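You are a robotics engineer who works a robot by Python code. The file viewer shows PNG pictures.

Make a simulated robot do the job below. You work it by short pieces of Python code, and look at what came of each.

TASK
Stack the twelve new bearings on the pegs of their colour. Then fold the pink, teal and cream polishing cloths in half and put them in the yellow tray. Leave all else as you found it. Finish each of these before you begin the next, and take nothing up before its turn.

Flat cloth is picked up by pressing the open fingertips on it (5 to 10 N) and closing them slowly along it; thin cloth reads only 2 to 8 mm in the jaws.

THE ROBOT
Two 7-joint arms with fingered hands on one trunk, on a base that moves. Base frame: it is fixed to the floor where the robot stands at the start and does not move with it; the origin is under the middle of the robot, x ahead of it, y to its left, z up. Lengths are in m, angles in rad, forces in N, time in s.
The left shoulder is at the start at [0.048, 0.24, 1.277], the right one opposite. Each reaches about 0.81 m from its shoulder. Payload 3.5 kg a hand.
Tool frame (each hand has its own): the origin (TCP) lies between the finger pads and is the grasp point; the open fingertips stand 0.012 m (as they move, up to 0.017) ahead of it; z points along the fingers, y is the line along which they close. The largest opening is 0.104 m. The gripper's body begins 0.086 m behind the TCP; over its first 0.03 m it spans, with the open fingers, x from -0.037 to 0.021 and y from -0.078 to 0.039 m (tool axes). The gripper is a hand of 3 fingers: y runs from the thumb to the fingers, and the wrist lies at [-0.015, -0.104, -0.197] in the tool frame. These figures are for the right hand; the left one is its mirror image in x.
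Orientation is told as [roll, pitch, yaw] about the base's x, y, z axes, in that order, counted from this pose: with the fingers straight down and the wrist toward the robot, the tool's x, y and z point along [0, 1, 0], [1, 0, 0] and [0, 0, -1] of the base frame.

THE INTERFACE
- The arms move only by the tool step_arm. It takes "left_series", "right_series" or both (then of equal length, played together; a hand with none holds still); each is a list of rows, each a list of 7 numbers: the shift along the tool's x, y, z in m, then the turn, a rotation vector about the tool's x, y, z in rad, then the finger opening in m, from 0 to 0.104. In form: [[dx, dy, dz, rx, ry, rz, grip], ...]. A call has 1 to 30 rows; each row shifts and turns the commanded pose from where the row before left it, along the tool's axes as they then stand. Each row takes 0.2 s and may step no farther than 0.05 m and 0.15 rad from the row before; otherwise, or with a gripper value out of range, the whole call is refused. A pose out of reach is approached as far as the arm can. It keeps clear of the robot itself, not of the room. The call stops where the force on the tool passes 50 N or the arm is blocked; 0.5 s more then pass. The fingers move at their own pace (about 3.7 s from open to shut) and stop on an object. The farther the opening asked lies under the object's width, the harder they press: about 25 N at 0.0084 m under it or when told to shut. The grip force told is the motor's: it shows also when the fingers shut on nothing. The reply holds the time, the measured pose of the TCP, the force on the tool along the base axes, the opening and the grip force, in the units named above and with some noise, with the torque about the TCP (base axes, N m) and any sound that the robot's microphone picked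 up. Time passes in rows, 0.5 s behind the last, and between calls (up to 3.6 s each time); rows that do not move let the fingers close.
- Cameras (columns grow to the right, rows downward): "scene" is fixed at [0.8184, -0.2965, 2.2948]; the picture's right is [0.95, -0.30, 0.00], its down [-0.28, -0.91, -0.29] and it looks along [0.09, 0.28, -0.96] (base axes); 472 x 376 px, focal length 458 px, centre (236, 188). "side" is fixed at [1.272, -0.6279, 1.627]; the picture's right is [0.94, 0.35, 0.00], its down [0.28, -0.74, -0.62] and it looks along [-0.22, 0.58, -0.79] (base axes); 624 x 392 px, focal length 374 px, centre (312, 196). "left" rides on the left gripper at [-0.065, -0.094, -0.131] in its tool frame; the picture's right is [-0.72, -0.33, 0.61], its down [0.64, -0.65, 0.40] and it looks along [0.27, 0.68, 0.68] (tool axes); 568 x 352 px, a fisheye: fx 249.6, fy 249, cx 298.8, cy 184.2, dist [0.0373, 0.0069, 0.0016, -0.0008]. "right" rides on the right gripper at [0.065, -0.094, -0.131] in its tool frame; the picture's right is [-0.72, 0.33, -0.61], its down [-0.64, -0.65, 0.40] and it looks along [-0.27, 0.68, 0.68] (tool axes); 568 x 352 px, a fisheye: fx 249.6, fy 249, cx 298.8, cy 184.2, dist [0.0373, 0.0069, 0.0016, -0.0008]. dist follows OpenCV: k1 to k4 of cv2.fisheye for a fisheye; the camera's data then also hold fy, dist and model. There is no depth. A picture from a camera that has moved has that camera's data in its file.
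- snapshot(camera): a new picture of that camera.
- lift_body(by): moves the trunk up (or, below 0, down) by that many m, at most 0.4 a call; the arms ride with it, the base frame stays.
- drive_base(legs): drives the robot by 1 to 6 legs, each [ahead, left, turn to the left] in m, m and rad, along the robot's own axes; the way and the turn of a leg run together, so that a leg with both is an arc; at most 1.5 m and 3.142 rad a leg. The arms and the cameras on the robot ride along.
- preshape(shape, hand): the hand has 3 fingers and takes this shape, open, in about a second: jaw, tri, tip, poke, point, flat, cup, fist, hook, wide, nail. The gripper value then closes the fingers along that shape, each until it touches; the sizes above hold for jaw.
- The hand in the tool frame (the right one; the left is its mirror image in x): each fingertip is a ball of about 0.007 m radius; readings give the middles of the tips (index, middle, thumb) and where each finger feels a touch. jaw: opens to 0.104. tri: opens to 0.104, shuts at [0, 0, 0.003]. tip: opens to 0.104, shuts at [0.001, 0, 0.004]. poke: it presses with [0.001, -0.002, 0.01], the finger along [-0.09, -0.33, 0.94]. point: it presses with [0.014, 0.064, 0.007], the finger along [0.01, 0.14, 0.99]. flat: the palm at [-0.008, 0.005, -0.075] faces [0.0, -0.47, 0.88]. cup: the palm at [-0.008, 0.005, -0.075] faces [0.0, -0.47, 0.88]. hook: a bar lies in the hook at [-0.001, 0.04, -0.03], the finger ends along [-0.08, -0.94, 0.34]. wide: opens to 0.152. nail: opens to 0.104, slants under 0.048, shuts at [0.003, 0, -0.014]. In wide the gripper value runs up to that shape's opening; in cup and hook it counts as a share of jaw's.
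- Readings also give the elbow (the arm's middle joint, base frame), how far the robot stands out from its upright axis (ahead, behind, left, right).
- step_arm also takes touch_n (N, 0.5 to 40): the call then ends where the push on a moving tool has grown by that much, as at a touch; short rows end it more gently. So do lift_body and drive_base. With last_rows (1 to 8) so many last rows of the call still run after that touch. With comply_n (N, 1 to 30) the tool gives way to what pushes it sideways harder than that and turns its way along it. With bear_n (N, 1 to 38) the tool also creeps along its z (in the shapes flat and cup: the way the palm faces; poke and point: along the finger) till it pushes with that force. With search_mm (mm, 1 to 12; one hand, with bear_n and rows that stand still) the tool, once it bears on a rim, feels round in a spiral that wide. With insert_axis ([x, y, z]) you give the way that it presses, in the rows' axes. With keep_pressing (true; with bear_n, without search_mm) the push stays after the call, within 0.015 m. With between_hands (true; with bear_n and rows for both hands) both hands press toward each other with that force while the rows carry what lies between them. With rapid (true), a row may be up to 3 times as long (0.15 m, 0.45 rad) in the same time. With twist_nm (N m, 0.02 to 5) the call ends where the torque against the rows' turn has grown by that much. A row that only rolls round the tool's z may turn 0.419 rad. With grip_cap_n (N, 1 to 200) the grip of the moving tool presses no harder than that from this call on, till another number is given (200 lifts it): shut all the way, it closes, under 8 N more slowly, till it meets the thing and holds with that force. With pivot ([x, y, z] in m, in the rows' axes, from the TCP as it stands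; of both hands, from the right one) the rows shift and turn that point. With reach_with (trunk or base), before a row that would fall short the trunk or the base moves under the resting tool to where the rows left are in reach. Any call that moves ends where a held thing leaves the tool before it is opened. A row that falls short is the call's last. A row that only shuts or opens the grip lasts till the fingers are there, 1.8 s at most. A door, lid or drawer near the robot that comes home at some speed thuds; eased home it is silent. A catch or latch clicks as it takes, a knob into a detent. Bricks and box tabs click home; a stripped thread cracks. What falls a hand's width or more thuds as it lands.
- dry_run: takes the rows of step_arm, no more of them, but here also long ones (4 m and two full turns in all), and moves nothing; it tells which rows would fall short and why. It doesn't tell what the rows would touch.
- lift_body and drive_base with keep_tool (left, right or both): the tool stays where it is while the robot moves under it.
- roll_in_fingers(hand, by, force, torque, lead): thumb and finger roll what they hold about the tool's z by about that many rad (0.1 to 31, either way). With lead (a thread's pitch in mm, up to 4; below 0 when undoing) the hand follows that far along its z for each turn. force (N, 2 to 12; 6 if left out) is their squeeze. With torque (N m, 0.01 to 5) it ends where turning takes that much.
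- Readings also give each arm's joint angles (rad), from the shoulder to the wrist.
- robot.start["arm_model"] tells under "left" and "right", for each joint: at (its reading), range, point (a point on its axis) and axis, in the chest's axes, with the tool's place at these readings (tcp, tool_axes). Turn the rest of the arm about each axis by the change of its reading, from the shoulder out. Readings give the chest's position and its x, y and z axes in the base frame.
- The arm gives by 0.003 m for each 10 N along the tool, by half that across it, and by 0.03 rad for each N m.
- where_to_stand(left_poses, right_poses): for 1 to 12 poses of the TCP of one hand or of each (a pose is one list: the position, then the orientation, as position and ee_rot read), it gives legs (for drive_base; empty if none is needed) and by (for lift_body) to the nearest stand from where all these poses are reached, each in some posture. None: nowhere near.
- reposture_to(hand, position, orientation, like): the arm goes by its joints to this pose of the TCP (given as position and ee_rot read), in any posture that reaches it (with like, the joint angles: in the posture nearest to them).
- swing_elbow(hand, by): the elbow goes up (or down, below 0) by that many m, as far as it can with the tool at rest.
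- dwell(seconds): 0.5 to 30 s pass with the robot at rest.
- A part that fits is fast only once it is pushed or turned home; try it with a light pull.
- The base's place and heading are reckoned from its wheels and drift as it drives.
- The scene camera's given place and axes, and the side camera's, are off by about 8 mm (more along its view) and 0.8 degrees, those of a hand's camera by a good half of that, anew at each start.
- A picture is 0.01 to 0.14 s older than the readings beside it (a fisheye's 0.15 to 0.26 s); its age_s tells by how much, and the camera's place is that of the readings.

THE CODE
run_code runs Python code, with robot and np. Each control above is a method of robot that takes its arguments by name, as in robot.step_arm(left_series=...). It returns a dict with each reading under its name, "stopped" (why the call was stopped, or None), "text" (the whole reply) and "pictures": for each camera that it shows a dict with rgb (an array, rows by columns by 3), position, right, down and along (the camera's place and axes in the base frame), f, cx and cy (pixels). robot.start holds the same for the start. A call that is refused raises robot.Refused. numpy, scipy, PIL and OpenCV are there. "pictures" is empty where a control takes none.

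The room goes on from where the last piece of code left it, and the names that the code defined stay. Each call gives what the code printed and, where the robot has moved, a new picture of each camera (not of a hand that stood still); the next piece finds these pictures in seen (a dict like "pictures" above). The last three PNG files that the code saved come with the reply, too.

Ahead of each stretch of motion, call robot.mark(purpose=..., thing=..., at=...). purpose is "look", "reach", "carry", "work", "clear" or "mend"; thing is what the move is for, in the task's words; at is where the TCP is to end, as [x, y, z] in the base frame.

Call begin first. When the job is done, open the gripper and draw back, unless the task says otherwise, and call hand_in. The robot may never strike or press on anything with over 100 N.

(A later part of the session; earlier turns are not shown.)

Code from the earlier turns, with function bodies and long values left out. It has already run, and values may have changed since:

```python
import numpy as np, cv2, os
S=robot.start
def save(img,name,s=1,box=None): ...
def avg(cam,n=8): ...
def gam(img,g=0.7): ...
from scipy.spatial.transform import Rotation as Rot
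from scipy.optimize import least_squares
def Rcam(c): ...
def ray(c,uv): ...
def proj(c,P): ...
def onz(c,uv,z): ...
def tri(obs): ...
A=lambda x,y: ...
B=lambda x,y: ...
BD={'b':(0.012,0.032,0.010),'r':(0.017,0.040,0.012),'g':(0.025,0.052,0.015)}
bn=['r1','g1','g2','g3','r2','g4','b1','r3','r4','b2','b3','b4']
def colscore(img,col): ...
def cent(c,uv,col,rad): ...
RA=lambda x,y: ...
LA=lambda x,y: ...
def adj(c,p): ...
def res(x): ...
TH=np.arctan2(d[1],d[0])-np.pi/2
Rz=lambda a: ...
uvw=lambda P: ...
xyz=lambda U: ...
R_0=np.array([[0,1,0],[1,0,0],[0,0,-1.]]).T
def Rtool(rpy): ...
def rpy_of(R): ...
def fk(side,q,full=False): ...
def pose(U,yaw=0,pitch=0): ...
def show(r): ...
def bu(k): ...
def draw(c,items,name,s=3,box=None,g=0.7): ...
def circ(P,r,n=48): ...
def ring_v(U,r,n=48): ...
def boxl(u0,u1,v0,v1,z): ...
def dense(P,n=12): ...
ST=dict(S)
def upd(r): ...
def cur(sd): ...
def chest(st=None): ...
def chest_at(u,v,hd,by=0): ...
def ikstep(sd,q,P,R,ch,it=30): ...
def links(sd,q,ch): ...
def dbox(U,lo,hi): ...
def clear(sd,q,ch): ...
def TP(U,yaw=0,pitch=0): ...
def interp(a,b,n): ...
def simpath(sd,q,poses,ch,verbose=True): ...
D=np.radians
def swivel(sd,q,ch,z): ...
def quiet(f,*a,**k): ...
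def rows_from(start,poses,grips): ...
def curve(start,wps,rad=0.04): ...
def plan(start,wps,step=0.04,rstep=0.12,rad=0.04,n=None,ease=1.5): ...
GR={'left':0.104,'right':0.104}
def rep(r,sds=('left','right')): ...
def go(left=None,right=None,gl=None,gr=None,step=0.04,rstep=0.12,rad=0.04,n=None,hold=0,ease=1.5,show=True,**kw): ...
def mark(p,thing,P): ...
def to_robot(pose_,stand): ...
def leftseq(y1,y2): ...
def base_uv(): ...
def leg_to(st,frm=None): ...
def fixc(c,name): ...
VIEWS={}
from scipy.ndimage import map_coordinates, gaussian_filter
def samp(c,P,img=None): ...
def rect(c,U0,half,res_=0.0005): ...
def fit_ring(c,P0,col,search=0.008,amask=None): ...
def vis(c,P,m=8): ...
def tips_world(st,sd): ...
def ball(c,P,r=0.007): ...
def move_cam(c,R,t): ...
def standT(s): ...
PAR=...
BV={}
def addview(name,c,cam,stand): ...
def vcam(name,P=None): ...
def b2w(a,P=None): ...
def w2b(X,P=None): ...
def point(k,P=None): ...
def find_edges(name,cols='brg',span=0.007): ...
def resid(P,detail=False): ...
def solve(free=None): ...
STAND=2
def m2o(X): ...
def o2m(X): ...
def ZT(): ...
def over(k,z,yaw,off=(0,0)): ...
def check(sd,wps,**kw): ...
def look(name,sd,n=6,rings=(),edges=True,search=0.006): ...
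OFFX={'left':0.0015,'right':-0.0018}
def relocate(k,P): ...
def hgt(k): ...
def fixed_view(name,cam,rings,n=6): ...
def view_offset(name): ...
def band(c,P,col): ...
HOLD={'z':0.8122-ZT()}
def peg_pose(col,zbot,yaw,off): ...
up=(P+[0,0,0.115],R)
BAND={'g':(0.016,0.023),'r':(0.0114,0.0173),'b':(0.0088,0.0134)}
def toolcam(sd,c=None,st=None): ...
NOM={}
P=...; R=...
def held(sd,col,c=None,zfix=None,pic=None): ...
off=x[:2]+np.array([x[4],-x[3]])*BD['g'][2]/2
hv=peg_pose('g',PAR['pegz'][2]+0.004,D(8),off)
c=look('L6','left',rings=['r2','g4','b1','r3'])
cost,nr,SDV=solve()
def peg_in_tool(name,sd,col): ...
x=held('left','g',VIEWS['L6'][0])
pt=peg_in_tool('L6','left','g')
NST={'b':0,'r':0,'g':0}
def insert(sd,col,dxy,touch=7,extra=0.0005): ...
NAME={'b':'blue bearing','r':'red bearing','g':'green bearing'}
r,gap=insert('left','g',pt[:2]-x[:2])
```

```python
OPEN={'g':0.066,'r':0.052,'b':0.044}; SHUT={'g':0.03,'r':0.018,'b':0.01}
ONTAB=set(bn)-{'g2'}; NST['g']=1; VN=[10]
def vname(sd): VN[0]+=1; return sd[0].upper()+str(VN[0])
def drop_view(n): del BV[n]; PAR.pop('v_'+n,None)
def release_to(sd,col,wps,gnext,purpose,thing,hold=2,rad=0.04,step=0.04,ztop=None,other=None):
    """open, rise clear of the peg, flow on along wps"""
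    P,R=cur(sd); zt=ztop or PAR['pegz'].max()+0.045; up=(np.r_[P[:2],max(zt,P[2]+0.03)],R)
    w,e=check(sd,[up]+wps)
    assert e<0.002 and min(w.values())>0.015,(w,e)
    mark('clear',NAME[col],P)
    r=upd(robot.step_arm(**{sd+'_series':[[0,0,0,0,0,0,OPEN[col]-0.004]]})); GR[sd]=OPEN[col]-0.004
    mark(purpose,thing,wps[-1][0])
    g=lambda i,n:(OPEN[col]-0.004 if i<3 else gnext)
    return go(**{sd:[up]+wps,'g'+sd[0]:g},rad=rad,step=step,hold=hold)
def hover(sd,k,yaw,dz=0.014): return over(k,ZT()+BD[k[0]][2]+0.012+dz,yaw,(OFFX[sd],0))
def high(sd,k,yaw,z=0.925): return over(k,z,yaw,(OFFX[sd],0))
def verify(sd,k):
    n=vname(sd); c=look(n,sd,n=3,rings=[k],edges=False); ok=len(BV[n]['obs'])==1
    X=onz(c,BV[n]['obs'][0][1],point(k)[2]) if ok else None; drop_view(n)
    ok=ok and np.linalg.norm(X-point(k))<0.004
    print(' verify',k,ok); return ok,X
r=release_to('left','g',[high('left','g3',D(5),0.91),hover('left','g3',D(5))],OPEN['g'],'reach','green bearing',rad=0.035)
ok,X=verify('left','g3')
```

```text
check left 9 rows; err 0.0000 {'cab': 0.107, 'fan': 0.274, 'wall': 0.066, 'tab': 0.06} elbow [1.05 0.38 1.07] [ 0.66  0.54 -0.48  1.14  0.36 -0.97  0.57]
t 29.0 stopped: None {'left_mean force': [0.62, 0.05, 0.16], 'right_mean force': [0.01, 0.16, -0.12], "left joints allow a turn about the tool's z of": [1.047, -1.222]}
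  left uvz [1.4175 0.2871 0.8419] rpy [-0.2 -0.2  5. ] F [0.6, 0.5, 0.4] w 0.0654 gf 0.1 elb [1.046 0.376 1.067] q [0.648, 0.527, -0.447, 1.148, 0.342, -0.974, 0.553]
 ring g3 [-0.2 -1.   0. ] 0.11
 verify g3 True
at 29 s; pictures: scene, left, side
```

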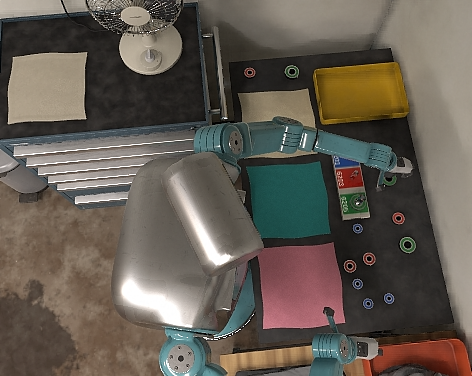

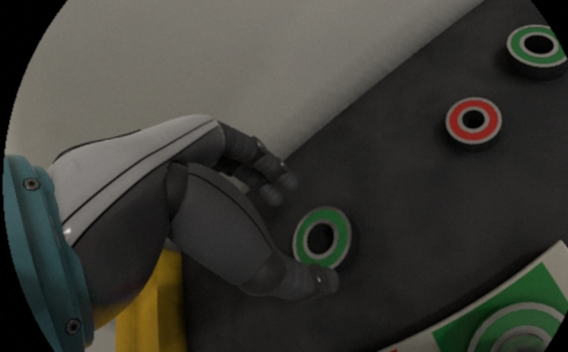

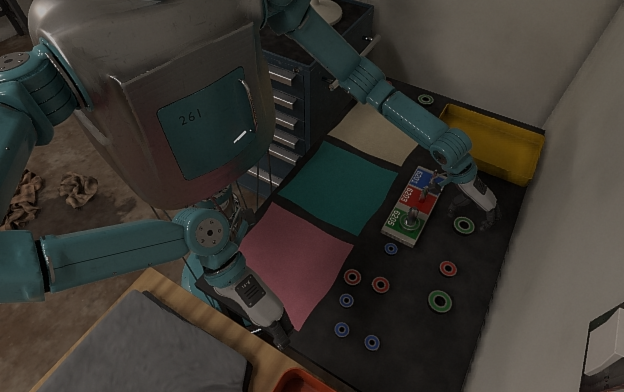

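```python
GZ={'left':0.0128,'right':0.0132}
def grasp(sd,k,X=None):
    col=k[0]; P,R=cur(sd); yaw=rpy_of(R)[2]-TH; t=over(k,ZT()+GZ[sd],yaw,(OFFX[sd],0))
    if X is not None: t=(t[0]+0.7*np.r_[(X-point(k))[:2],0],t[1])
    ps=[(np.r_[t[0][:2],t[0][2]+dz],t[1]) for dz in(0.02,0.010,0.003,0)]+[t]*5
    gs=[GR[sd]]*5+[SHUT[col]]*4
    mark('reach',NAME[col],t[0])
    r=upd(robot.step_arm(**{sd+'_series':rows_from((P,R),ps,gs)},grip_cap_n=16)); GR[sd]=SHUT[col]; rep(r,[sd])
    HOLD['z']=cur(sd)[0][2]-ZT(); assert r['stopped'] is None
    assert BD[col][1]-0.014<r[sd+'_grip_width']<BD[col][1] and r[sd+'_gripper_force']>6,'no grip'
    ONTAB.discard(k); return held(sd,col)
def carry(sd,col,x,yaw,via=(),zc=0.925):
    P,R=cur(sd); zt=PAR['pegz']['brg'.index(col)]
    hv=peg_pose(col,zt+0.006,yaw,x[:2]); top=(np.r_[hv[0][:2],max(zc,hv[0][2]+0.018)],hv[1])
    wps=[(np.r_[P[:2],zc],R)]+list(via)+[top,hv]
    w,e=check(sd,wps); assert e<0.002 and min(w.values())>0.015,(w,e)
    mark('carry',NAME[col],hv[0]); r=go(**{sd:wps},rad=0.04,step=0.037,ease=2.5,hold=2); assert r['stopped'] is None
    return r
def lineup(sd,col):
    n=vname(sd); c=look(n,sd,n=4,rings=sorted(ONTAB)); print(' view offset',view_offset(n))
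    solve(lambda k:k=='v_'+n)
    x=held(sd,col,VIEWS[n][0]); pt=peg_in_tool(n,sd,col); d=pt[:2]-(x[:2]+np.array([x[4],-x[3]])*BD[col][2]/2); print(' peg tip in tool',np.round(pt*1e3,1),'corr',np.round(d*1e3,1))
    assert np.linalg.norm(d)<0.004 and np.abs(x[3:]).max()<D(5) and len(BV[n]['edges'])>8
    return d
x=grasp('left','g3',X)
carry('left','g',x,D(8))
d=lineup('left','g')
r,gap=insert('left','g',d)
```

```text
t 31.6 stopped: None {'left_mean force': [0.7, -0.34, 1.05], 'left_touch': [[-0.005, 0.0242, 0.0055], [0.0114, 0.0243, 0.0044], [0.0014, -0.026, 0.0023]], 'right_mean force': [0.1, 0.1, -0.12], "left joints allow a turn about the tool's z of": [0.873, -1.047]}
  left uvz [1.4175 0.2875 0.8121] rpy [0.3 0.1 5. ] F [1.4, -0.5, 0.9] w 0.0422 gf 15.9 elb [1.047 0.364 1.063] q [0.654, 0.485, -0.461, 1.03, 0.318, -0.885, 0.541]
 held g at [ 2.4  0.2 -2.8] tilt [ 0.1 -0.5] n 96 rms mm 0.31
check left 8 rows; err 0.0000 {'cab': 0.12, 'fan': 0.281, 'wall': 0.066, 'tab': 0.068} elbow [0.99 0.4  1.04] [ 0.41  0.57 -0.47  1.9   0.17 -1.5   0.9 ]
t 34.3 stopped: None {'left_mean force': [0.37, 0.24, -0.99], 'left_touch': [[-0.0053, 0.0245, 0.0038], [0.0106, 0.024, 0.0043], [0.0008, -0.026, 0.0023]], 'right_mean force': [0.06, 0.07, -0.1], "left joints allow a turn about the tool's z of": [3.665, -2.967]}
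  left uvz [1.2946 0.2112 0.909 ] rpy [0.1 0.  7.8] F [0.6, -0.2, -0.7] w 0.0422 gf 16.3 elb [0.996 0.403 1.043] q [0.421, 0.592, -0.496, 1.906, 0.182, -1.496, 0.923]
 ring b1 [0.2 0.2 0. ] 0.02
 ring g4 [ 1.  -0.3  0. ] 0.04
 ring r2 [1.  0.1 0. ] 0.03
 ring r3 [ 0.1 -0.3  0. ] 0.02
 edges 40
 view offset (array([ 0.2716, -0.1983, -0.7451]), np.float64(0.7886571927089209))
 held g at [ 2.6  0.3 -2.8] tilt [ 0.5 -0.2] n 98 rms mm 0.27
 peg tip in tool [ 2.2  0.1 17.2] corr [-0.4 -0.1]
t 37.8 stopped: None {'left_touch': [[-0.0052, 0.0237, 0.004], [0.0105, 0.024, 0.0037], [-0.0001, -0.0261, 0.0029]], "left joints allow a turn about the tool's z of": [2.618, -2.269]}
  left uvz [1.2944 0.2103 0.8453] rpy [0.1 0.  7.8] F [-0.1, -0.2, -0.9] w 0.0422 gf 16.0 elb [0.979 0.395 1.029] q [0.354, 0.548, -0.532, 1.752, 0.096, -1.309, 0.949]
 gap to seat mm -0.3
at 38 s; pictures: scene, left, side
```

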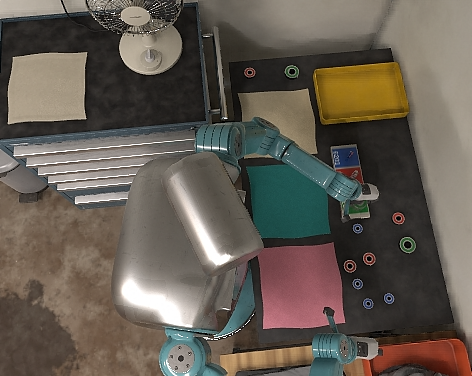

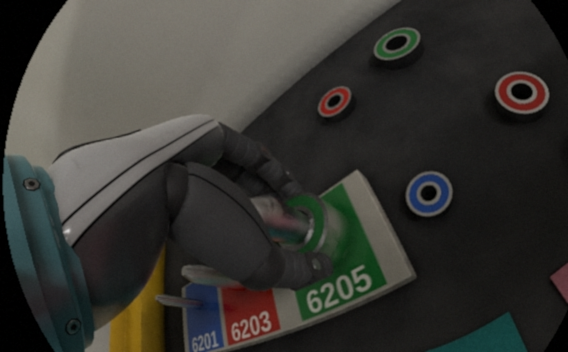

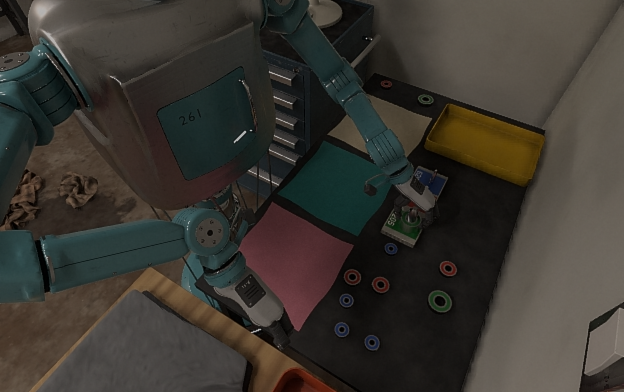

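```python
NST['g']=2
def simseq(sd,segs,q=None,ch=None,start=None):
    q=np.array(ST[sd+'_joint angles']) if q is None else q; ch=ch or chest(); a=start or cur(sd)
    for wps in segs:
        worst={};me=0;dq=0
        for P,R in plan(a,wps):
            q0=q; q,e=ikstep(sd,q,P,R,ch); me=max(me,e); dq=max(dq,np.abs(q-q0).max())
            for k,v in clear(sd,q,ch).items(): worst[k]=min(worst.get(k,9),v)
        a=wps[-1]; print(np.round(uvw(a[0]),2),'err %.4f dq %.2f'%(me,dq),worst,'elbow',np.round(uvw(links(sd,q,ch)[1]),2),np.round(q,2))
    return q
P,R=cur('left'); up=(np.r_[P[:2],0.935],R)
for y1,y2 in((55,80),(65,95),(45,70)):
    print(y1,y2)
    q=simseq('left',[[up,high('left','g1',D(y1)),over('g1',0.813,D(y1))],[high('left','g1',D(y1)),over('pegg',0.925,D(10)),over('pegg',0.86,D(10))],[up,high('left','r1',D(y2)),over('r1',0.813,D(y2))],[high('left','r1',D(y2)),over('pegr',0.925,D(20)),over('pegr',0.83,D(20))]])
```

```text
55 80
[1.14 0.73 0.81] err 0.0000 dq 0.15 {'cab': 0.058, 'fan': 0.098, 'wall': 0.163, 'tab': 0.055} elbow [0.84 0.52 1.1 ] [-0.42  0.86  0.52  1.2   0.56 -0.77  0.79]
[1.29 0.21 0.86] err 0.0001 dq 0.18 {'cab': 0.063, 'fan': 0.094, 'wall': 0.163, 'tab': 0.068} elbow [0.99 0.41 1.04] [ 0.41  0.61 -0.6   1.79  0.14 -1.36  1.05]
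[0.99 0.74 0.81] err 0.0001 dq 0.24 {'cab': 0.037, 'fan': 0.075, 'wall': 0.141, 'tab': 0.055} elbow [0.74 0.51 1.12] [-0.82  0.66  0.75  1.49  0.39 -0.92  1.28]
[1.29 0.3  0.83] err 0.0001 dq 0.31 {'cab': 0.046, 'fan': 0.077, 'wall': 0.141, 'tab': 0.068} elbow [0.97 0.45 1.07] [ 0.33  0.78 -0.59  1.72  0.19 -1.24  1.22]
65 95
[1.14 0.73 0.81] err 0.0000 dq 0.14 {'cab': 0.051, 'fan': 0.102, 'wall': 0.159, 'tab': 0.055} elbow [0.85 0.52 1.1 ] [-0.36  0.85  0.5   1.21  0.42 -0.89  1.  ]
[1.29 0.21 0.86] err 0.0000 dq 0.16 {'cab': 0.056, 'fan': 0.102, 'wall': 0.159, 'tab': 0.068} elbow [0.99 0.41 1.04] [ 0.4   0.6  -0.59  1.79  0.13 -1.37  1.04]
[0.99 0.74 0.81] err 0.0001 dq 0.20 {'cab': 0.039, 'fan': 0.086, 'wall': 0.14, 'tab': 0.055} elbow [0.76 0.51 1.11] [-0.72  0.68  0.73  1.47  0.32 -1.13  1.48]
[1.29 0.3  0.83] err 0.0001 dq 0.24 {'cab': 0.047, 'fan': 0.086, 'wall': 0.14, 'tab': 0.068} elbow [0.97 0.45 1.06] [ 0.32  0.77 -0.57  1.72  0.18 -1.24  1.21]
45 70
[1.14 0.73 0.81] err 0.0000 dq 0.16 {'cab': 0.067, 'fan': 0.091, 'wall': 0.169, 'tab': 0.055} elbow [0.84 0.53 1.11] [-0.47  0.9   0.52  1.16  0.75 -0.65  0.54]
[1.29 0.21 0.86] err 0.0001 dq 0.20 {'cab': 0.072, 'fan': 0.088, 'wall': 0.169, 'tab': 0.068} elbow [0.99 0.41 1.04] [ 0.42  0.62 -0.62  1.79  0.14 -1.36  1.06]
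[0.99 0.74 0.81] err 0.0001 dq 0.28 {'cab': 0.037, 'fan': 0.068, 'wall': 0.143, 'tab': 0.055} elbow [0.73 0.51 1.13] [-0.88  0.67  0.76  1.47  0.48 -0.76  1.12]
[1.29 0.3  0.83] err 0.0001 dq 0.39 {'cab': 0.045, 'fan': 0.07, 'wall': 0.143, 'tab': 0.068} elbow [0.98 0.46 1.07] [ 0.33  0.79 -0.6   1.72  0.19 -1.24  1.23]
at 38 s; pictures: none, as the robot has not moved
```

```python
r=release_to('left','g',[high('left','g1',D(52)),hover('left','g1',D(52))],OPEN['g'],'reach','green bearing',rad=0.06)
print(clear('left',ST['left_joint angles'],chest()))
ok,X=verify('left','g1')
```

```text
check left 19 rows; err 0.0000 {'cab': 0.071, 'fan': 0.096, 'wall': 0.166, 'tab': 0.062} elbow [0.83 0.53 1.12] [-0.51  0.89  0.6   1.29  0.63 -0.81  0.74]
t 43.4 stopped: None {'left_mean force': [0.53, 0.01, 0.39], 'right_mean force': [-0.01, 0.28, 0.07], "left joints allow a turn about the tool's z of": [0.349, -1.571]}
  left uvz [1.1442 0.7279 0.8376] rpy [-0.4  0.2 52.1] F [0.1, -0.2, 0.6] w 0.0673 gf 0.1 elb [0.831 0.527 1.109] q [-0.483, 0.864, 0.618, 1.279, 0.621, -0.813, 0.698]
{'cab': 0.064, 'fan': 0.104, 'wall': 0.166, 'tab': 0.08}
 ring g1 [1.5 0.2 0. ] 0.12
 verify g1 True
at 43 s; pictures: scene, left, side
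```

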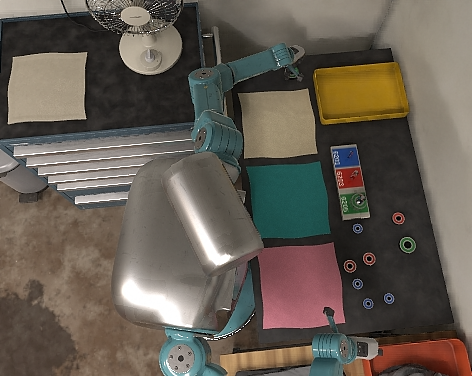

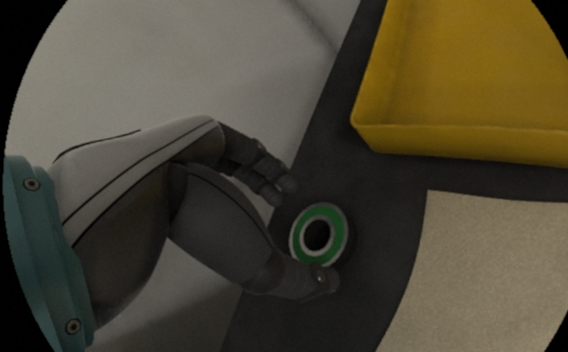

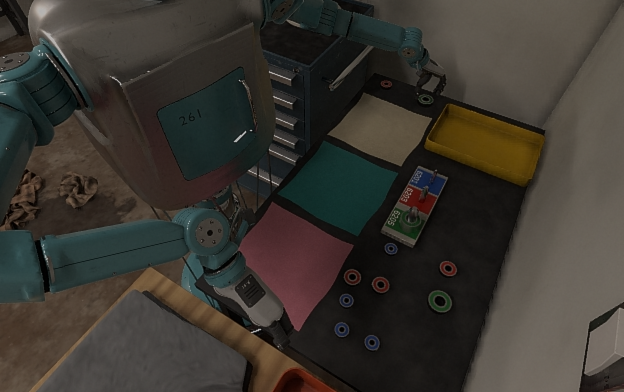

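```python
CMD={sd:Rtool(ST[sd+'_ee_rot']) for sd in('left','right')}
def meas(sd): return np.array(ST[sd+'_position']),Rtool(ST[sd+'_ee_rot'])
def cur(sd): return np.array(ST[sd+'_position']),CMD[sd].copy()
_step=robot.step_arm
def step(**kw):
    r=upd(_step(**kw))
    for sd in('left','right'):
        rows=kw.get(sd+'_series')
        if rows is None: continue
        R=CMD[sd]
        for a in rows: R=R@Rot.from_rotvec(a[3:6]).as_matrix()
        dv=Rot.from_matrix(R.T@meas(sd)[1]).as_rotvec(); g=0.3 if np.linalg.norm(dv)<0.02 else 1.0
        if abs(r[sd+'_force'][2])>3 and np.linalg.norm(dv)<0.06: g=0.0
        CMD[sd]=R@Rot.from_rotvec(g*dv).as_matrix(); GR[sd]=rows[-1][6]
    return r
def resync(dyaw=None):
    for sd in CMD:
        if dyaw is None: CMD[sd]=meas(sd)[1]
        else:
            R=Rz(dyaw)@CMD[sd]; CMD[sd]=R@Rot.from_rotvec(0.5*Rot.from_matrix(R.T@meas(sd)[1]).as_rotvec()).as_matrix()
def rep(r,sds=('left','right')):
    print('t',r.get('clock'),'stopped:',r['stopped'],{k:v for k,v in r.items() if k not in S and 'joints allow' not in k and not k.startswith('stopped') and not(k.split('_')[0] in('left','right') and k.split('_')[0] not in sds)})
    for sd in sds:
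        P,R=meas(sd); e=rpy_of(Rz(-TH)@R)
        print(' ',sd,'uvz',uvw(P),'rpy',np.round(np.degrees(e),1),'F',r[sd+'_force'],'w',r[sd+'_grip_width'],'gf',r[sd+'_gripper_force'],'elb',np.round(uvw(r[sd+'_elbow']),2),'q',np.round(r[sd+'_joint angles'],2))
def go(left=None,right=None,gl=None,gr=None,step=0.04,rstep=0.12,rad=0.04,n=None,hold=0,ease=1.5,show=True,**kw):
    W_={k:v for k,v in(('left',left),('right',right)) if v is not None}
    if n is None: n=max(len(plan(cur(sd),w,step,rstep,rad,None,ease)) for sd,w in W_.items())
    a={}
    for sd,w in W_.items():
        g={'left':gl,'right':gr}[sd]
        ps=plan(cur(sd),w,step,rstep,rad,n,ease); ps=ps+[ps[-1]]*hold
        if g is None: gs=[GR[sd]]*len(ps)
        elif callable(g): gs=[g(i,len(ps)) for i in range(len(ps))]
        else: gs=[g]*len(ps)
        a[sd+'_series']=rows_from(cur(sd),ps,gs)
    r=globals()['step'](**a,**kw)
    if show: rep(r,list(W_))
    return r
def grasp(sd,k,X=None):
    col=k[0]; P,R=cur(sd); yaw=rpy_of(R)[2]-TH; t=over(k,ZT()+GZ[sd],yaw,(OFFX[sd],0))
    if X is not None: t=(t[0]+0.7*np.r_[(X-point(k))[:2],0],t[1])
    h=P[2]-t[0][2]; ps=[(np.r_[t[0][:2],t[0][2]+dz],t[1]) for dz in(0.72*h,0.36*h,0.1*h,0)]+[t]*5
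    gs=[GR[sd]]*5+[SHUT[col]]*4
    mark('reach',NAME[col],t[0])
    r=step(**{sd+'_series':rows_from((P,R),ps,gs)},grip_cap_n=16); rep(r,[sd])
    HOLD['z']=cur(sd)[0][2]-ZT(); assert r['stopped'] is None
    assert BD[col][1]-0.014<r[sd+'_grip_width']<BD[col][1] and r[sd+'_gripper_force']>6,'no grip'
    ONTAB.discard(k); return held(sd,col)
def insert(sd,col,dxy,touch=7,extra=0.0008):
    P,R=cur(sd); zs=PAR['board'][3]+NST[col]*BD[col][2]+HOLD['z']-extra
    Rv=Rz(rpy_of(R)[2])@R_0; P1=P+R@np.r_[dxy,0]; P1[2]=P[2]-0.003; P2=np.r_[P1[:2],zs]
    n=max(1,int(np.ceil((P1[2]-zs-0.004)/0.005))); zz=list(np.linspace(P1[2],zs+0.004,n+1))+[zs+0.0015,zs]
    mark('carry',NAME[col],P2)
    r=step(**{sd+'_series':rows_from((P,R),[(np.r_[P1[:2],z],Rv) for z in zz],[GR[sd]]*len(zz))},touch_n=touch); rep(r,[sd])
    gap=cur(sd)[0][2]-zs-extra; print(' gap to seat mm',round(gap*1e3,1)); return r,gap
x=grasp('left','g1',X)
carry('left','g',x,D(8))
d=lineup('left','g')
r,gap=insert('left','g',d)
```

```text
t 46.1 stopped: None {'left_mean force': [0.21, 0.25, 0.25], 'left_touch': [[-0.0057, 0.0222, 0.0039], [0.0101, 0.0231, 0.0042], [0.0008, -0.0276, 0.0028]]}
  left uvz [1.1463 0.7289 0.8123] rpy [-0.1 -0.2 52.1] F [-0.2, 0.4, 0.0] w 0.0422 gf 15.5 elb [0.84 0.52 1.1 ] q [-0.4   0.85  0.55  1.19  0.59 -0.74  0.69]
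 held g at [ 2.8 -1.  -2.6] tilt [ 0.8 -0.1] n 90 rms mm 0.33
check left 18 rows; err 0.0001 {'cab': 0.059, 'fan': 0.097, 'wall': 0.165, 'tab': 0.068} elbow [1.   0.41 1.05] [ 0.45  0.63 -0.55  1.9   0.21 -1.49  0.97]
t 51.0 stopped: None {'left_mean force': [0.26, 0.0, -1.11], 'left_touch': [[-0.0053, 0.0221, 0.0044], [0.0096, 0.0225, 0.0043], [0.0009, -0.0274, 0.0029]]}
  left uvz [1.2954 0.2104 0.9082] rpy [0.2 0.3 8.1] F [0.0, 0.1, -1.2] w 0.0414 gf 15.8 elb [1.   0.4  1.05] q [ 0.44  0.6  -0.52  1.9   0.19 -1.5   0.95]
 ring b1 [-1.4 -0.5  0. ] 0.02
 ring g4 [-1.3 -0.5  0. ] 0.04
 ring r2 [-1.3 -0.6  0. ] 0.04
 ring r3 [-1.4 -0.5  0. ] 0.03
 edges 41
 view offset (array([1.293 , 0.7518, 0.269 ]), np.float64(0.4362261349227689))
 held g at [ 2.8 -1.1 -2.6] tilt [ 0.5 -1. ] n 94 rms mm 0.3
 peg tip in tool [ 2.3 -1.6 17.4] corr [-0.4 -0.4]
t 53.8 stopped: None {'left_touch': [[-0.0048, 0.0218, 0.0037], [0.0104, 0.0229, 0.0032], [0.0013, -0.0273, 0.0035]]}
  left uvz [1.2956 0.2099 0.8605] rpy [ 0.1 -0.2  8.1] F [0.1, 0.1, -0.2] w 0.0414 gf 15.7 elb [0.99 0.4  1.03] q [ 0.38  0.57 -0.55  1.79  0.12 -1.35  0.97]
 gap to seat mm -0.3
at 54 s; pictures: scene, left, side
```

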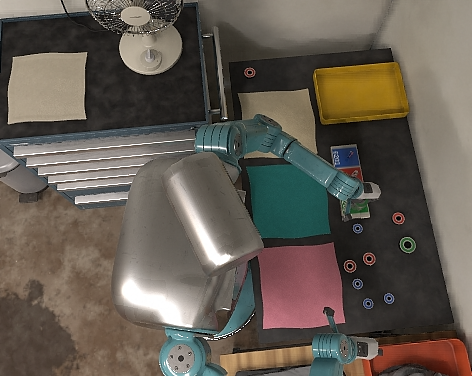

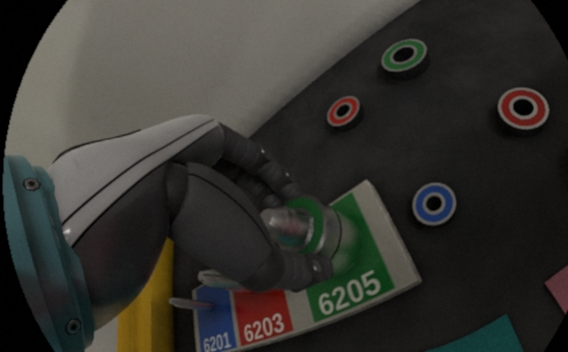

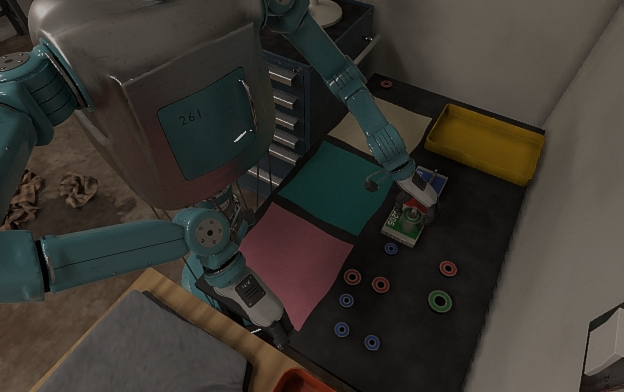

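```python
NST['g']=3
def release_to(sd,col,wps,gnext,purpose,thing,hold=2,rad=0.04,step_=0.04,ztop=None,other=None):
    P,R=cur(sd); zt=ztop or PAR['pegz'].max()+0.045; up=(np.r_[P[:2],max(zt,P[2]+0.03)],R)
    w,e=check(sd,[up]+wps)
    assert e<0.002 and min(w.values())>0.015,(w,e)
    mark('clear',NAME[col],P)
    r=step(**{sd+'_series':[[0,0,0,0,0,0,OPEN[col]-0.004]]})
    mark(purpose,thing,wps[-1][0])
    g=lambda i,n:(OPEN[col]-0.004 if i<3 else gnext)
    return go(**{sd:[up]+wps,'g'+sd[0]:g},rad=rad,step=step_,hold=hold)
r=release_to('left','g',[high('left','r1',D(82)),hover('left','r1',D(82))],OPEN['r']+0.003,'reach','red bearing',rad=0.06)
print(clear('left',ST['left_joint angles'],chest()))
ok,X=verify('left','r1')
check('left',[over('r1',0.8125,D(82))])
```

```text
check left 21 rows; err 0.0000 {'cab': 0.048, 'fan': 0.081, 'wall': 0.141, 'tab': 0.068} elbow [0.73 0.5  1.11] [-0.79  0.62  0.86  1.56  0.39 -1.04  1.2 ]
t 59.6 stopped: None {'left_mean force': [0.57, 0.45, -0.23]}
  left uvz [0.9931 0.7432 0.8371] rpy [ 0.   0.  81.9] F [0.4, 0.2, 0.1] w 0.0547 gf 0.0 elb [0.74 0.49 1.09] q [-0.7   0.56  0.9   1.56  0.35 -1.07  1.1 ]
{'cab': 0.039, 'fan': 0.085, 'wall': 0.14, 'tab': 0.079}
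 ring r1 [ 0.8 -0.2  0. ] 0.08
 verify r1 True
check left 3 rows; err 0.0001 {'cab': 0.024, 'fan': 0.085, 'wall': 0.14, 'tab': 0.055} elbow [0.74 0.48 1.08] [-0.66  0.55  0.86  1.48  0.31 -1.    1.11]
at 60 s; pictures: scene, left, side
```

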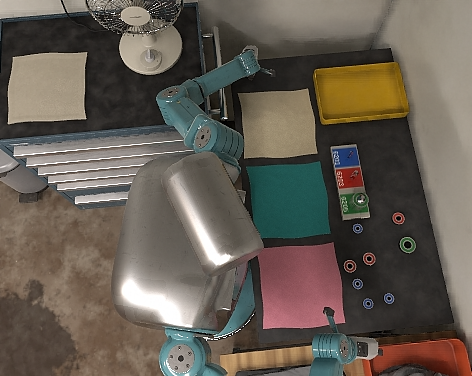

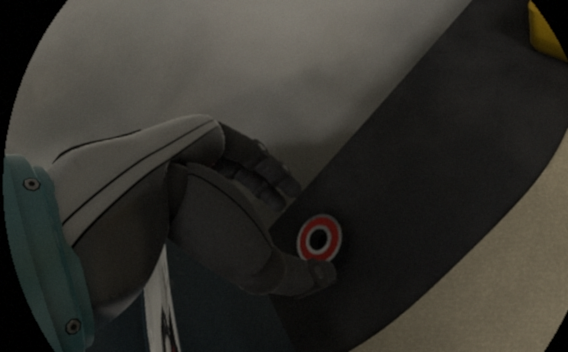

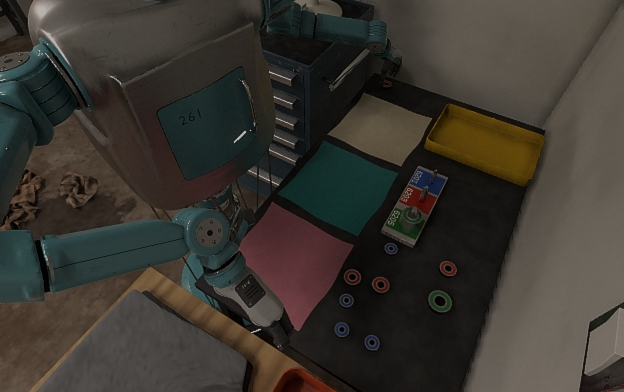

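```python
x=grasp('left','r1',X)
carry('left','r',x,D(12))
d=lineup('left','r')
r,gap=insert('left','r',d)
```

```text
t 62.2 stopped: None {'left_mean force': [0.34, 0.37, 0.21], 'left_touch': [[-0.0042, 0.0182, 0.0047], [0.009, 0.0189, 0.0035], [0.0004, -0.02, 0.0026]]}
  left uvz [0.9932 0.743  0.813 ] rpy [ 0.   0.  81.9] F [0.5, 0.0, 0.0] w 0.0323 gf 16.2 elb [0.75 0.48 1.08] q [-0.66  0.56  0.86  1.48  0.31 -1.01  1.11]
 held r at [3.5 0.3 1.1] tilt [-0.  -0.4] n 100 rms mm 0.26
check left 19 rows; err 0.0000 {'cab': 0.032, 'fan': 0.085, 'wall': 0.14, 'tab': 0.068} elbow [0.97 0.46 1.07] [ 0.28  0.79 -0.37  1.9   0.3  -1.35  0.95]
t 66.9 stopped: None {'left_mean force': [0.33, 0.4, -0.12], 'left_touch': [[-0.0036, 0.018, 0.0042], [0.0093, 0.0188, 0.0041], [-0.0003, -0.0202, 0.0031]]}
  left uvz [1.2939 0.2986 0.8982] rpy [ 0.2  0.2 12. ] F [0.3, 0.5, 0.1] w 0.0323 gf 16.1 elb [0.97 0.46 1.06] q [ 0.27  0.76 -0.34  1.91  0.29 -1.37  0.92]
 ring b1 [-0.6 -0.5  0. ] 0.02
 ring g4 [-0.6 -0.4  0. ] 0.05
 ring r2 [-0.6 -0.6  0. ] 0.03
 edges 48
 view offset (array([0.0159, 0.4031, 0.8857]), np.float64(0.6335550946024688))
 held r at [3.5 0.2 1.1] tilt [-0.3 -1. ] n 104 rms mm 0.26
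 peg tip in tool [ 3.4  1.  19.2] corr [0.  0.7]
t 70.4 stopped: None {'left_touch': [[-0.0038, 0.0177, 0.0039], [0.0088, 0.0193, 0.0037], [0.0013, -0.0208, 0.0023]]}
  left uvz [1.2945 0.2993 0.831 ] rpy [ 0.2  0.2 12. ] F [0.1, 0.2, 0.6] w 0.0319 gf 15.6 elb [0.95 0.44 1.04] q [ 0.22  0.69 -0.39  1.74  0.19 -1.18  0.93]
 gap to seat mm -0.5
at 70 s; pictures: scene, left, side
```

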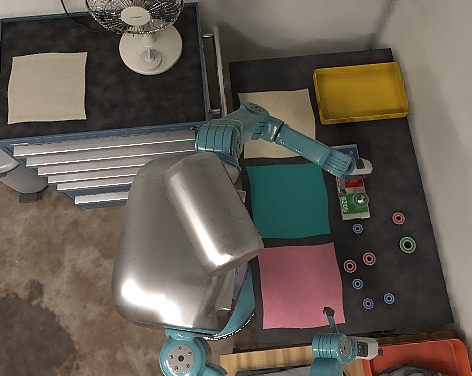

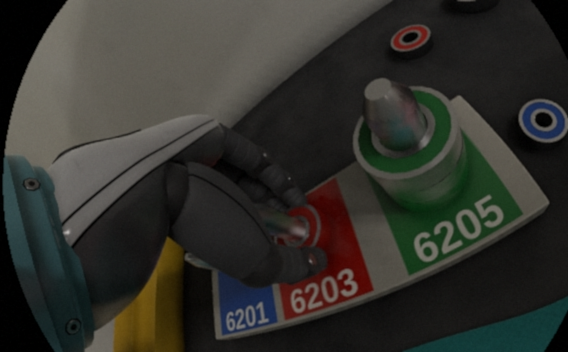

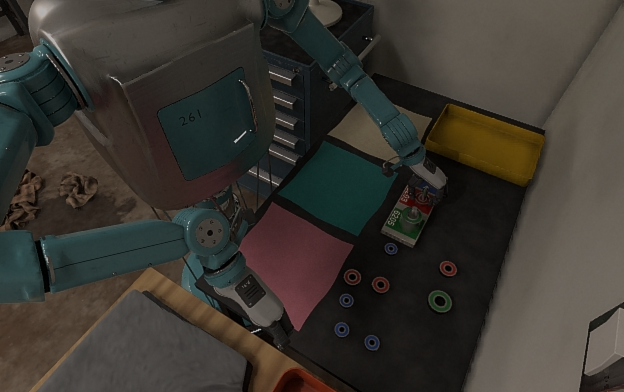

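```python
NST['r']=1
b=base_uv(); 
def chest_for(st):
    p,R=chest(); b=base_uv(); Rr=Rz(st[2]-b[2]); return xyz([st[0],st[1],0])+Rr@(p-xyz([b[0],b[1],0])),Rr@R
P,R=cur('left'); up=(np.r_[P[:2],0.94],R); q=simseq('left',[[up]])
st=(b[0],b[1],D(-25)); ch=chest_for(st); s_,e_,w_,p_,Rt=links('left',q,ch); a=(p_,Rt)
ORDER=[('b1',-15),('r4',-25),('b2',-25),('r3',-20),('b3',-28),('r2',-12),('b4',-28),('g4',-18)]
segs=[]
for k,y in ORDER:
    segs+=[[high('left',k,D(y)),over(k,0.813,D(y))],[high('left',k,D(y)),over('peg'+k[0],0.925,D(-5)),over('peg'+k[0],0.84,D(-5))]]
q=simseq('left',segs,q,ch,a)
```

```text
[1.29 0.3  0.94] err 0.0002 dq 0.08 {'cab': 0.074, 'fan': 0.221, 'wall': 0.19, 'tab': 0.076} elbow [0.98 0.46 1.07] [ 0.32  0.79 -0.3   1.99  0.35 -1.48  0.9 ]
[1.28 0.13 0.81] err 0.0001 dq 0.10 {'cab': 0.141, 'fan': 0.301, 'wall': 0.155, 'tab': 0.055} elbow [1.01 0.39 1.04] [ 0.17  0.67 -0.48  1.82  0.18 -1.09  0.82]
[1.29 0.38 0.84] err 0.0001 dq 0.21 {'cab': 0.138, 'fan': 0.168, 'wall': 0.189, 'tab': 0.068} elbow [0.96 0.51 1.14] [-0.52  1.06  0.18  1.79  0.6  -0.69  0.72]
[1.24 0.01 0.81] err 0.0000 dq 0.12 {'cab': 0.122, 'fan': 0.186, 'wall': 0.191, 'tab': 0.038} elbow [1.02 0.32 1.01] [ 0.3   0.44 -0.68  1.79  0.05 -1.19  0.77]
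[1.29 0.3  0.84] err 0.0000 dq 0.13 {'cab': 0.107, 'fan': 0.208, 'wall': 0.189, 'tab': 0.04} elbow [0.97 0.48 1.09] [-0.28  0.91  0.02  1.89  0.42 -0.92  0.77]
[ 1.25 -0.05  0.81] err 0.0000 dq 0.12 {'cab': 0.106, 'fan': 0.212, 'wall': 0.191, 'tab': 0.036} elbow [1.03 0.26 1.01] [ 0.42  0.28 -0.71  1.6   0.   -1.19  0.76]
[1.29 0.38 0.84] err 0.0000 dq 0.15 {'cab': 0.097, 'fan': 0.177, 'wall': 0.189, 'tab': 0.037} elbow [0.94 0.5  1.11] [-0.46  0.9   0.27  1.79  0.63 -0.79  0.51]
[1.3  0.03 0.81] err 0.0000 dq 0.12 {'cab': 0.094, 'fan': 0.185, 'wall': 0.184, 'tab': 0.041} elbow [1.04 0.3  1.01] [ 0.37  0.39 -0.54  1.6   0.1  -1.13  0.67]
[1.29 0.3  0.84] err 0.0000 dq 0.13 {'cab': 0.079, 'fan': 0.203, 'wall': 0.184, 'tab': 0.043} elbow [0.95 0.46 1.07] [-0.26  0.79  0.11  1.89  0.42 -0.98  0.62]
[ 1.27 -0.11  0.81] err 0.0000 dq 0.13 {'cab': 0.08, 'fan': 0.211, 'wall': 0.19, 'tab': 0.042} elbow [1.04 0.19 1.02] [ 0.55  0.09 -0.68  1.31 -0.02 -1.1   0.65]
[1.29 0.38 0.84] err 0.0000 dq 0.14 {'cab': 0.064, 'fan': 0.177, 'wall': 0.189, 'tab': 0.048} elbow [0.92 0.47 1.08] [-0.39  0.76  0.35  1.79  0.63 -0.88  0.33]
[1.42 0.15 0.81] err 0.0000 dq 0.14 {'cab': 0.068, 'fan': 0.189, 'wall': 0.061, 'tab': 0.055} elbow [1.08 0.31 1.04] [ 0.5   0.48 -0.29  1.23  0.32 -0.94  0.39]
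[1.29 0.3  0.84] err 0.0000 dq 0.18 {'cab': 0.065, 'fan': 0.206, 'wall': 0.061, 'tab': 0.068} elbow [0.94 0.45 1.05] [-0.25  0.7   0.17  1.89  0.42 -1.02  0.51]
[ 1.34 -0.1   0.81] err 0.0000 dq 0.15 {'cab': 0.068, 'fan': 0.216, 'wall': 0.147, 'tab': 0.046} elbow [1.07 0.17 1.04] [ 0.69  0.06 -0.57  1.03  0.07 -0.96  0.49]
[1.29 0.38 0.84] err 0.0000 dq 0.16 {'cab': 0.051, 'fan': 0.182, 'wall': 0.147, 'tab': 0.055} elbow [0.92 0.46 1.06] [-0.35  0.69  0.4   1.79  0.62 -0.93  0.24]
[1.43 0.06 0.81] err 0.0000 dq 0.15 {'cab': 0.055, 'fan': 0.195, 'wall': 0.052, 'tab': 0.055} elbow [1.1  0.24 1.05] [ 0.67  0.29 -0.34  1.01  0.24 -0.9   0.31]
[1.29 0.21 0.84] err 0.0000 dq 0.19 {'cab': 0.09, 'fan': 0.267, 'wall': 0.052, 'tab': 0.046} elbow [0.96 0.39 1.02] [-0.05  0.54 -0.02  1.92  0.19 -1.19  0.59]
at 70 s; pictures: none, as the robot has not moved
```

```python
P,R=cur('left'); up=(np.r_[P[:2],0.94],R)
mark('clear','red bearing',up[0])
step(left_series=[[0,0,0,0,0,0,OPEN['r']-0.004]])
r=go(left=[up],gl=OPEN['b']+0.002)
def drive(legs,**kw):
    global STAND
    h0=ST['robot x, y, heading'][2]; r=upd(robot.drive_base(legs=legs,**kw)); resync(ST['robot x, y, heading'][2]-h0)
    STAND+=1; PAR['s_%d'%STAND]=PAR['s_%d'%(STAND-1)].copy(); print('base',base_uv()[:2],np.degrees(base_uv()[2])); return r
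mark('reach','blue bearing',xyz([1.334,0.18,0.94]))
r=drive([[0.0,0.0,float(D(-25)-base_uv()[2])]]); rep(r)
n=vname('left'); c=look(n,'left',rings=sorted(ONTAB)); print(view_offset(n))
print(solve(lambda k:k in('v_'+n,'s_%d'%STAND))[:2],PAR['s_2'],PAR['s_3'],PAR['v_'+n])
```

```text
t 72.9 stopped: None {}
  left uvz [1.2942 0.2991 0.9395] rpy [ 0.2  0.2 12. ] F [0.7, 0.4, 0.2] w 0.0464 gf 0.0 elb [0.98 0.46 1.07] q [ 0.32  0.79 -0.31  1.98  0.35 -1.48  0.91]
base [0.7521 0.0508] -24.985280216283
t 74.2 stopped: None {}
  left uvz [1.334  0.1813 0.939 ] rpy [0.2 0.2 0.2] F [0.2, -0.2, -0.2] w 0.0464 gf 0.1 elb [1.06 0.41 1.07] q [ 0.32  0.79 -0.31  1.98  0.35 -1.48  0.91]
  right uvz [ 1.106  -0.2999  0.9747] rpy [  0.    0.  -24.9] F [0.2, 0.5, 0.1] w 0.0593 gf 0.1 elb [ 0.83 -0.46  1.29] q [ 1.76  0.74 -2.08  2.1  -2.44  1.12 -1.46]
 ring b1 [-0.2  1.7  0. ] 0.02
 ring b4 [0.5 0.8 0. ] 0.04
 ring g4 [0.5 1.9 0. ] 0.03
 ring r2 [0.2 2.1 0. ] 0.02
 ring r3 [0.1 1.5 0. ] 0.01
 edges 36
(array([ 0.7408, -1.668 , -0.1147]), np.float64(0.6635690500190565))
(np.float64(80.95753071023401), 769) [ 0.0064 -0.0047 -0.0023] [ 0.007  -0.0064 -0.0052] [ 0.0002  0.0001  0.0002 -0.0006 -0.0005  0.001 ]
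at 74 s; pictures: scene, right, left, side
```

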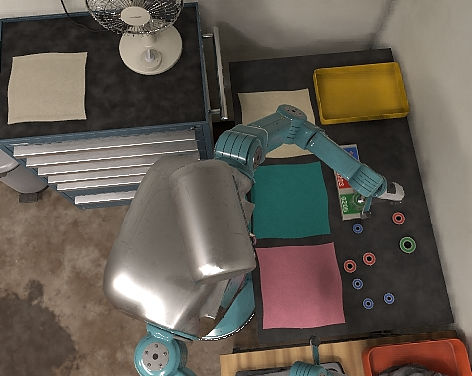

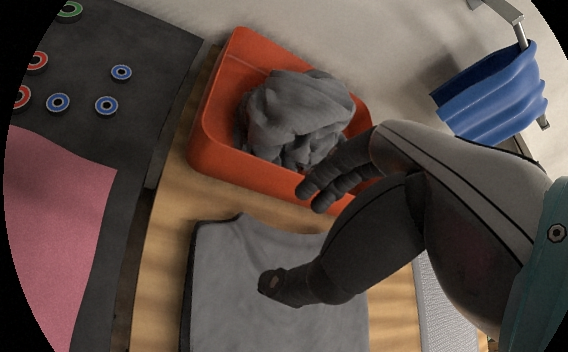

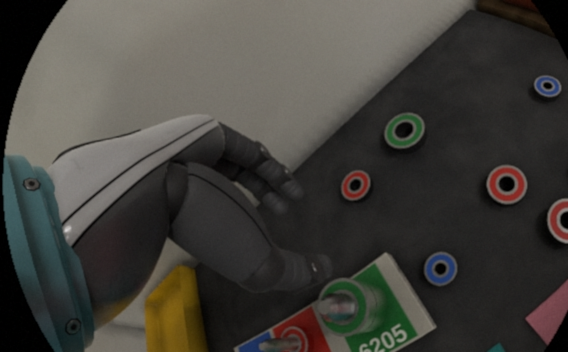

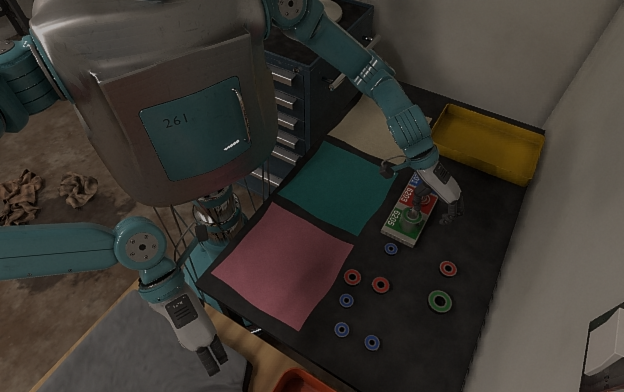

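```python
OFFX['left']=0.0025; GZ['left']=0.0121
wps=[high('left','b1',D(-8),0.925),hover('left','b1',D(-8))]; check('left',wps)
mark('reach','blue bearing',wps[-1][0])
r=go(left=wps,hold=2,rad=0.035)
ok,X=verify('left','b1')
if ok:
    x=grasp('left','b1',X); held('left','b',pic='a.png')
```

```text
check left 6 rows; err 0.0002 {'cab': 0.146, 'fan': 0.307, 'wall': 0.157, 'tab': 0.066} elbow [1.02 0.39 1.04] [ 0.19  0.66 -0.49  1.89  0.13 -1.24  0.94]
t 75.8 stopped: None {'left_mean force': [0.34, -0.13, 0.35]}
  left uvz [1.2812 0.1282 0.836 ] rpy [ 0.3  0.1 -8.1] F [0.3, -0.4, 0.2] w 0.0464 gf 0.1 elb [1.02 0.38 1.03] q [ 0.19  0.65 -0.48  1.9   0.12 -1.25  0.93]
 ring b1 [-1.  -2.4  0. ] 0.04
 verify b1 True
t 78.4 stopped: None {'left_mean force': [0.58, 0.01, 0.84], 'left_touch': [[-0.0038, 0.0147, 0.0049], [0.0081, 0.0128, 0.0035], [0.0002, -0.016, 0.0034]]}
  left uvz [1.2827 0.1274 0.8125] rpy [ 0.3  0.  -8.1] F [0.6, 0.0, 0.4] w 0.0228 gf 15.6 elb [1.01 0.38 1.03] q [ 0.18  0.63 -0.49  1.82  0.09 -1.18  0.94]
 held b at [1.5 0.3 2.6] tilt [ 0.2 -0.8] n 106 rms mm 0.37
 held b at [1.6 0.3 2.5] tilt [ 0.1 -0.7] n 106 rms mm 0.38
at 78 s; pictures: scene, left, side, a.png
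```

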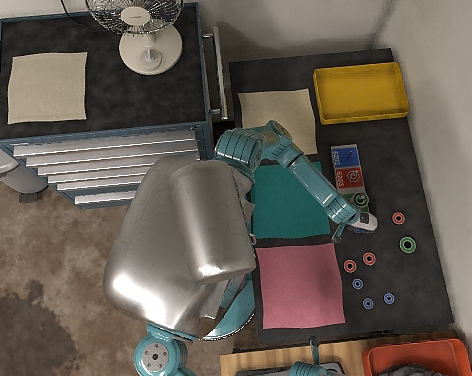

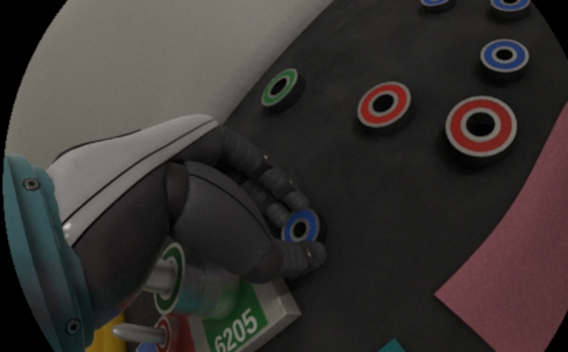

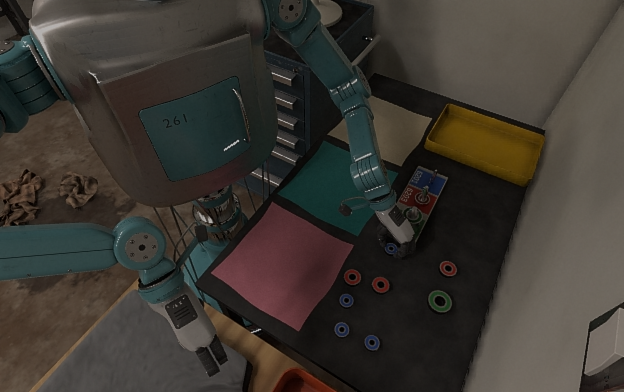

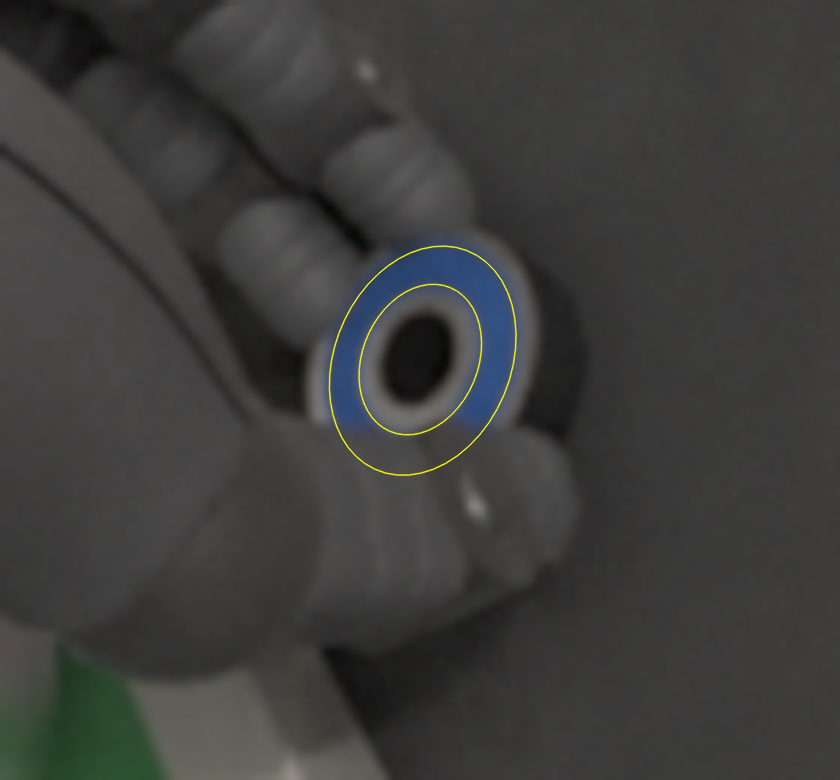

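```python
carry('left','b',x,D(0),zc=0.93)
d=lineup('left','b')
r,gap=insert('left','b',d,touch=6)
```

```text
check left 12 rows; err 0.0001 {'cab': 0.134, 'fan': 0.169, 'wall': 0.191, 'tab': 0.061} elbow [0.95 0.52 1.15] [-0.59  1.03  0.37  1.93  0.62 -0.89  0.76]
t 81.5 stopped: None {'left_mean force': [0.77, -0.34, -0.36], 'left_touch': [[-0.0038, 0.0133, 0.004], [0.0093, 0.0131, 0.0046], [0.0003, -0.0163, 0.002]]}
  left uvz [1.2924 0.378  0.8883] rpy [0.2 0.  0.3] F [0.4, -0.6, -0.1] w 0.0228 gf 15.9 elb [0.94 0.52 1.14] q [-0.56  1.    0.37  1.93  0.6  -0.91  0.73]
 ring r2 [-1.  -1.6  0. ] 0.05
 edges 61
 view offset (array([-0.5949,  1.7508,  0.7585]), np.float64(0.1525709613917677))
 held b at [2.  0.3 2.6] tilt [ 0.8 -1.3] n 108 rms mm 0.39
 peg tip in tool [-0.4  1.  18.6] corr [-2.3  0.7]
t 84.7 stopped: None {'left_touch': [[-0.0036, 0.0147, 0.0039], [0.0087, 0.0123, 0.0041], [-0.0003, -0.0172, 0.0032]]}
  left uvz [1.2932 0.3754 0.8307] rpy [-0.2  0.   0.3] F [0.8, 1.5, 0.9] w 0.0236 gf 15.5 elb [0.94 0.5  1.11] q [-0.43  0.92  0.19  1.78  0.51 -0.8   0.71]
 gap to seat mm -0.3
at 85 s; pictures: scene, left, side
```

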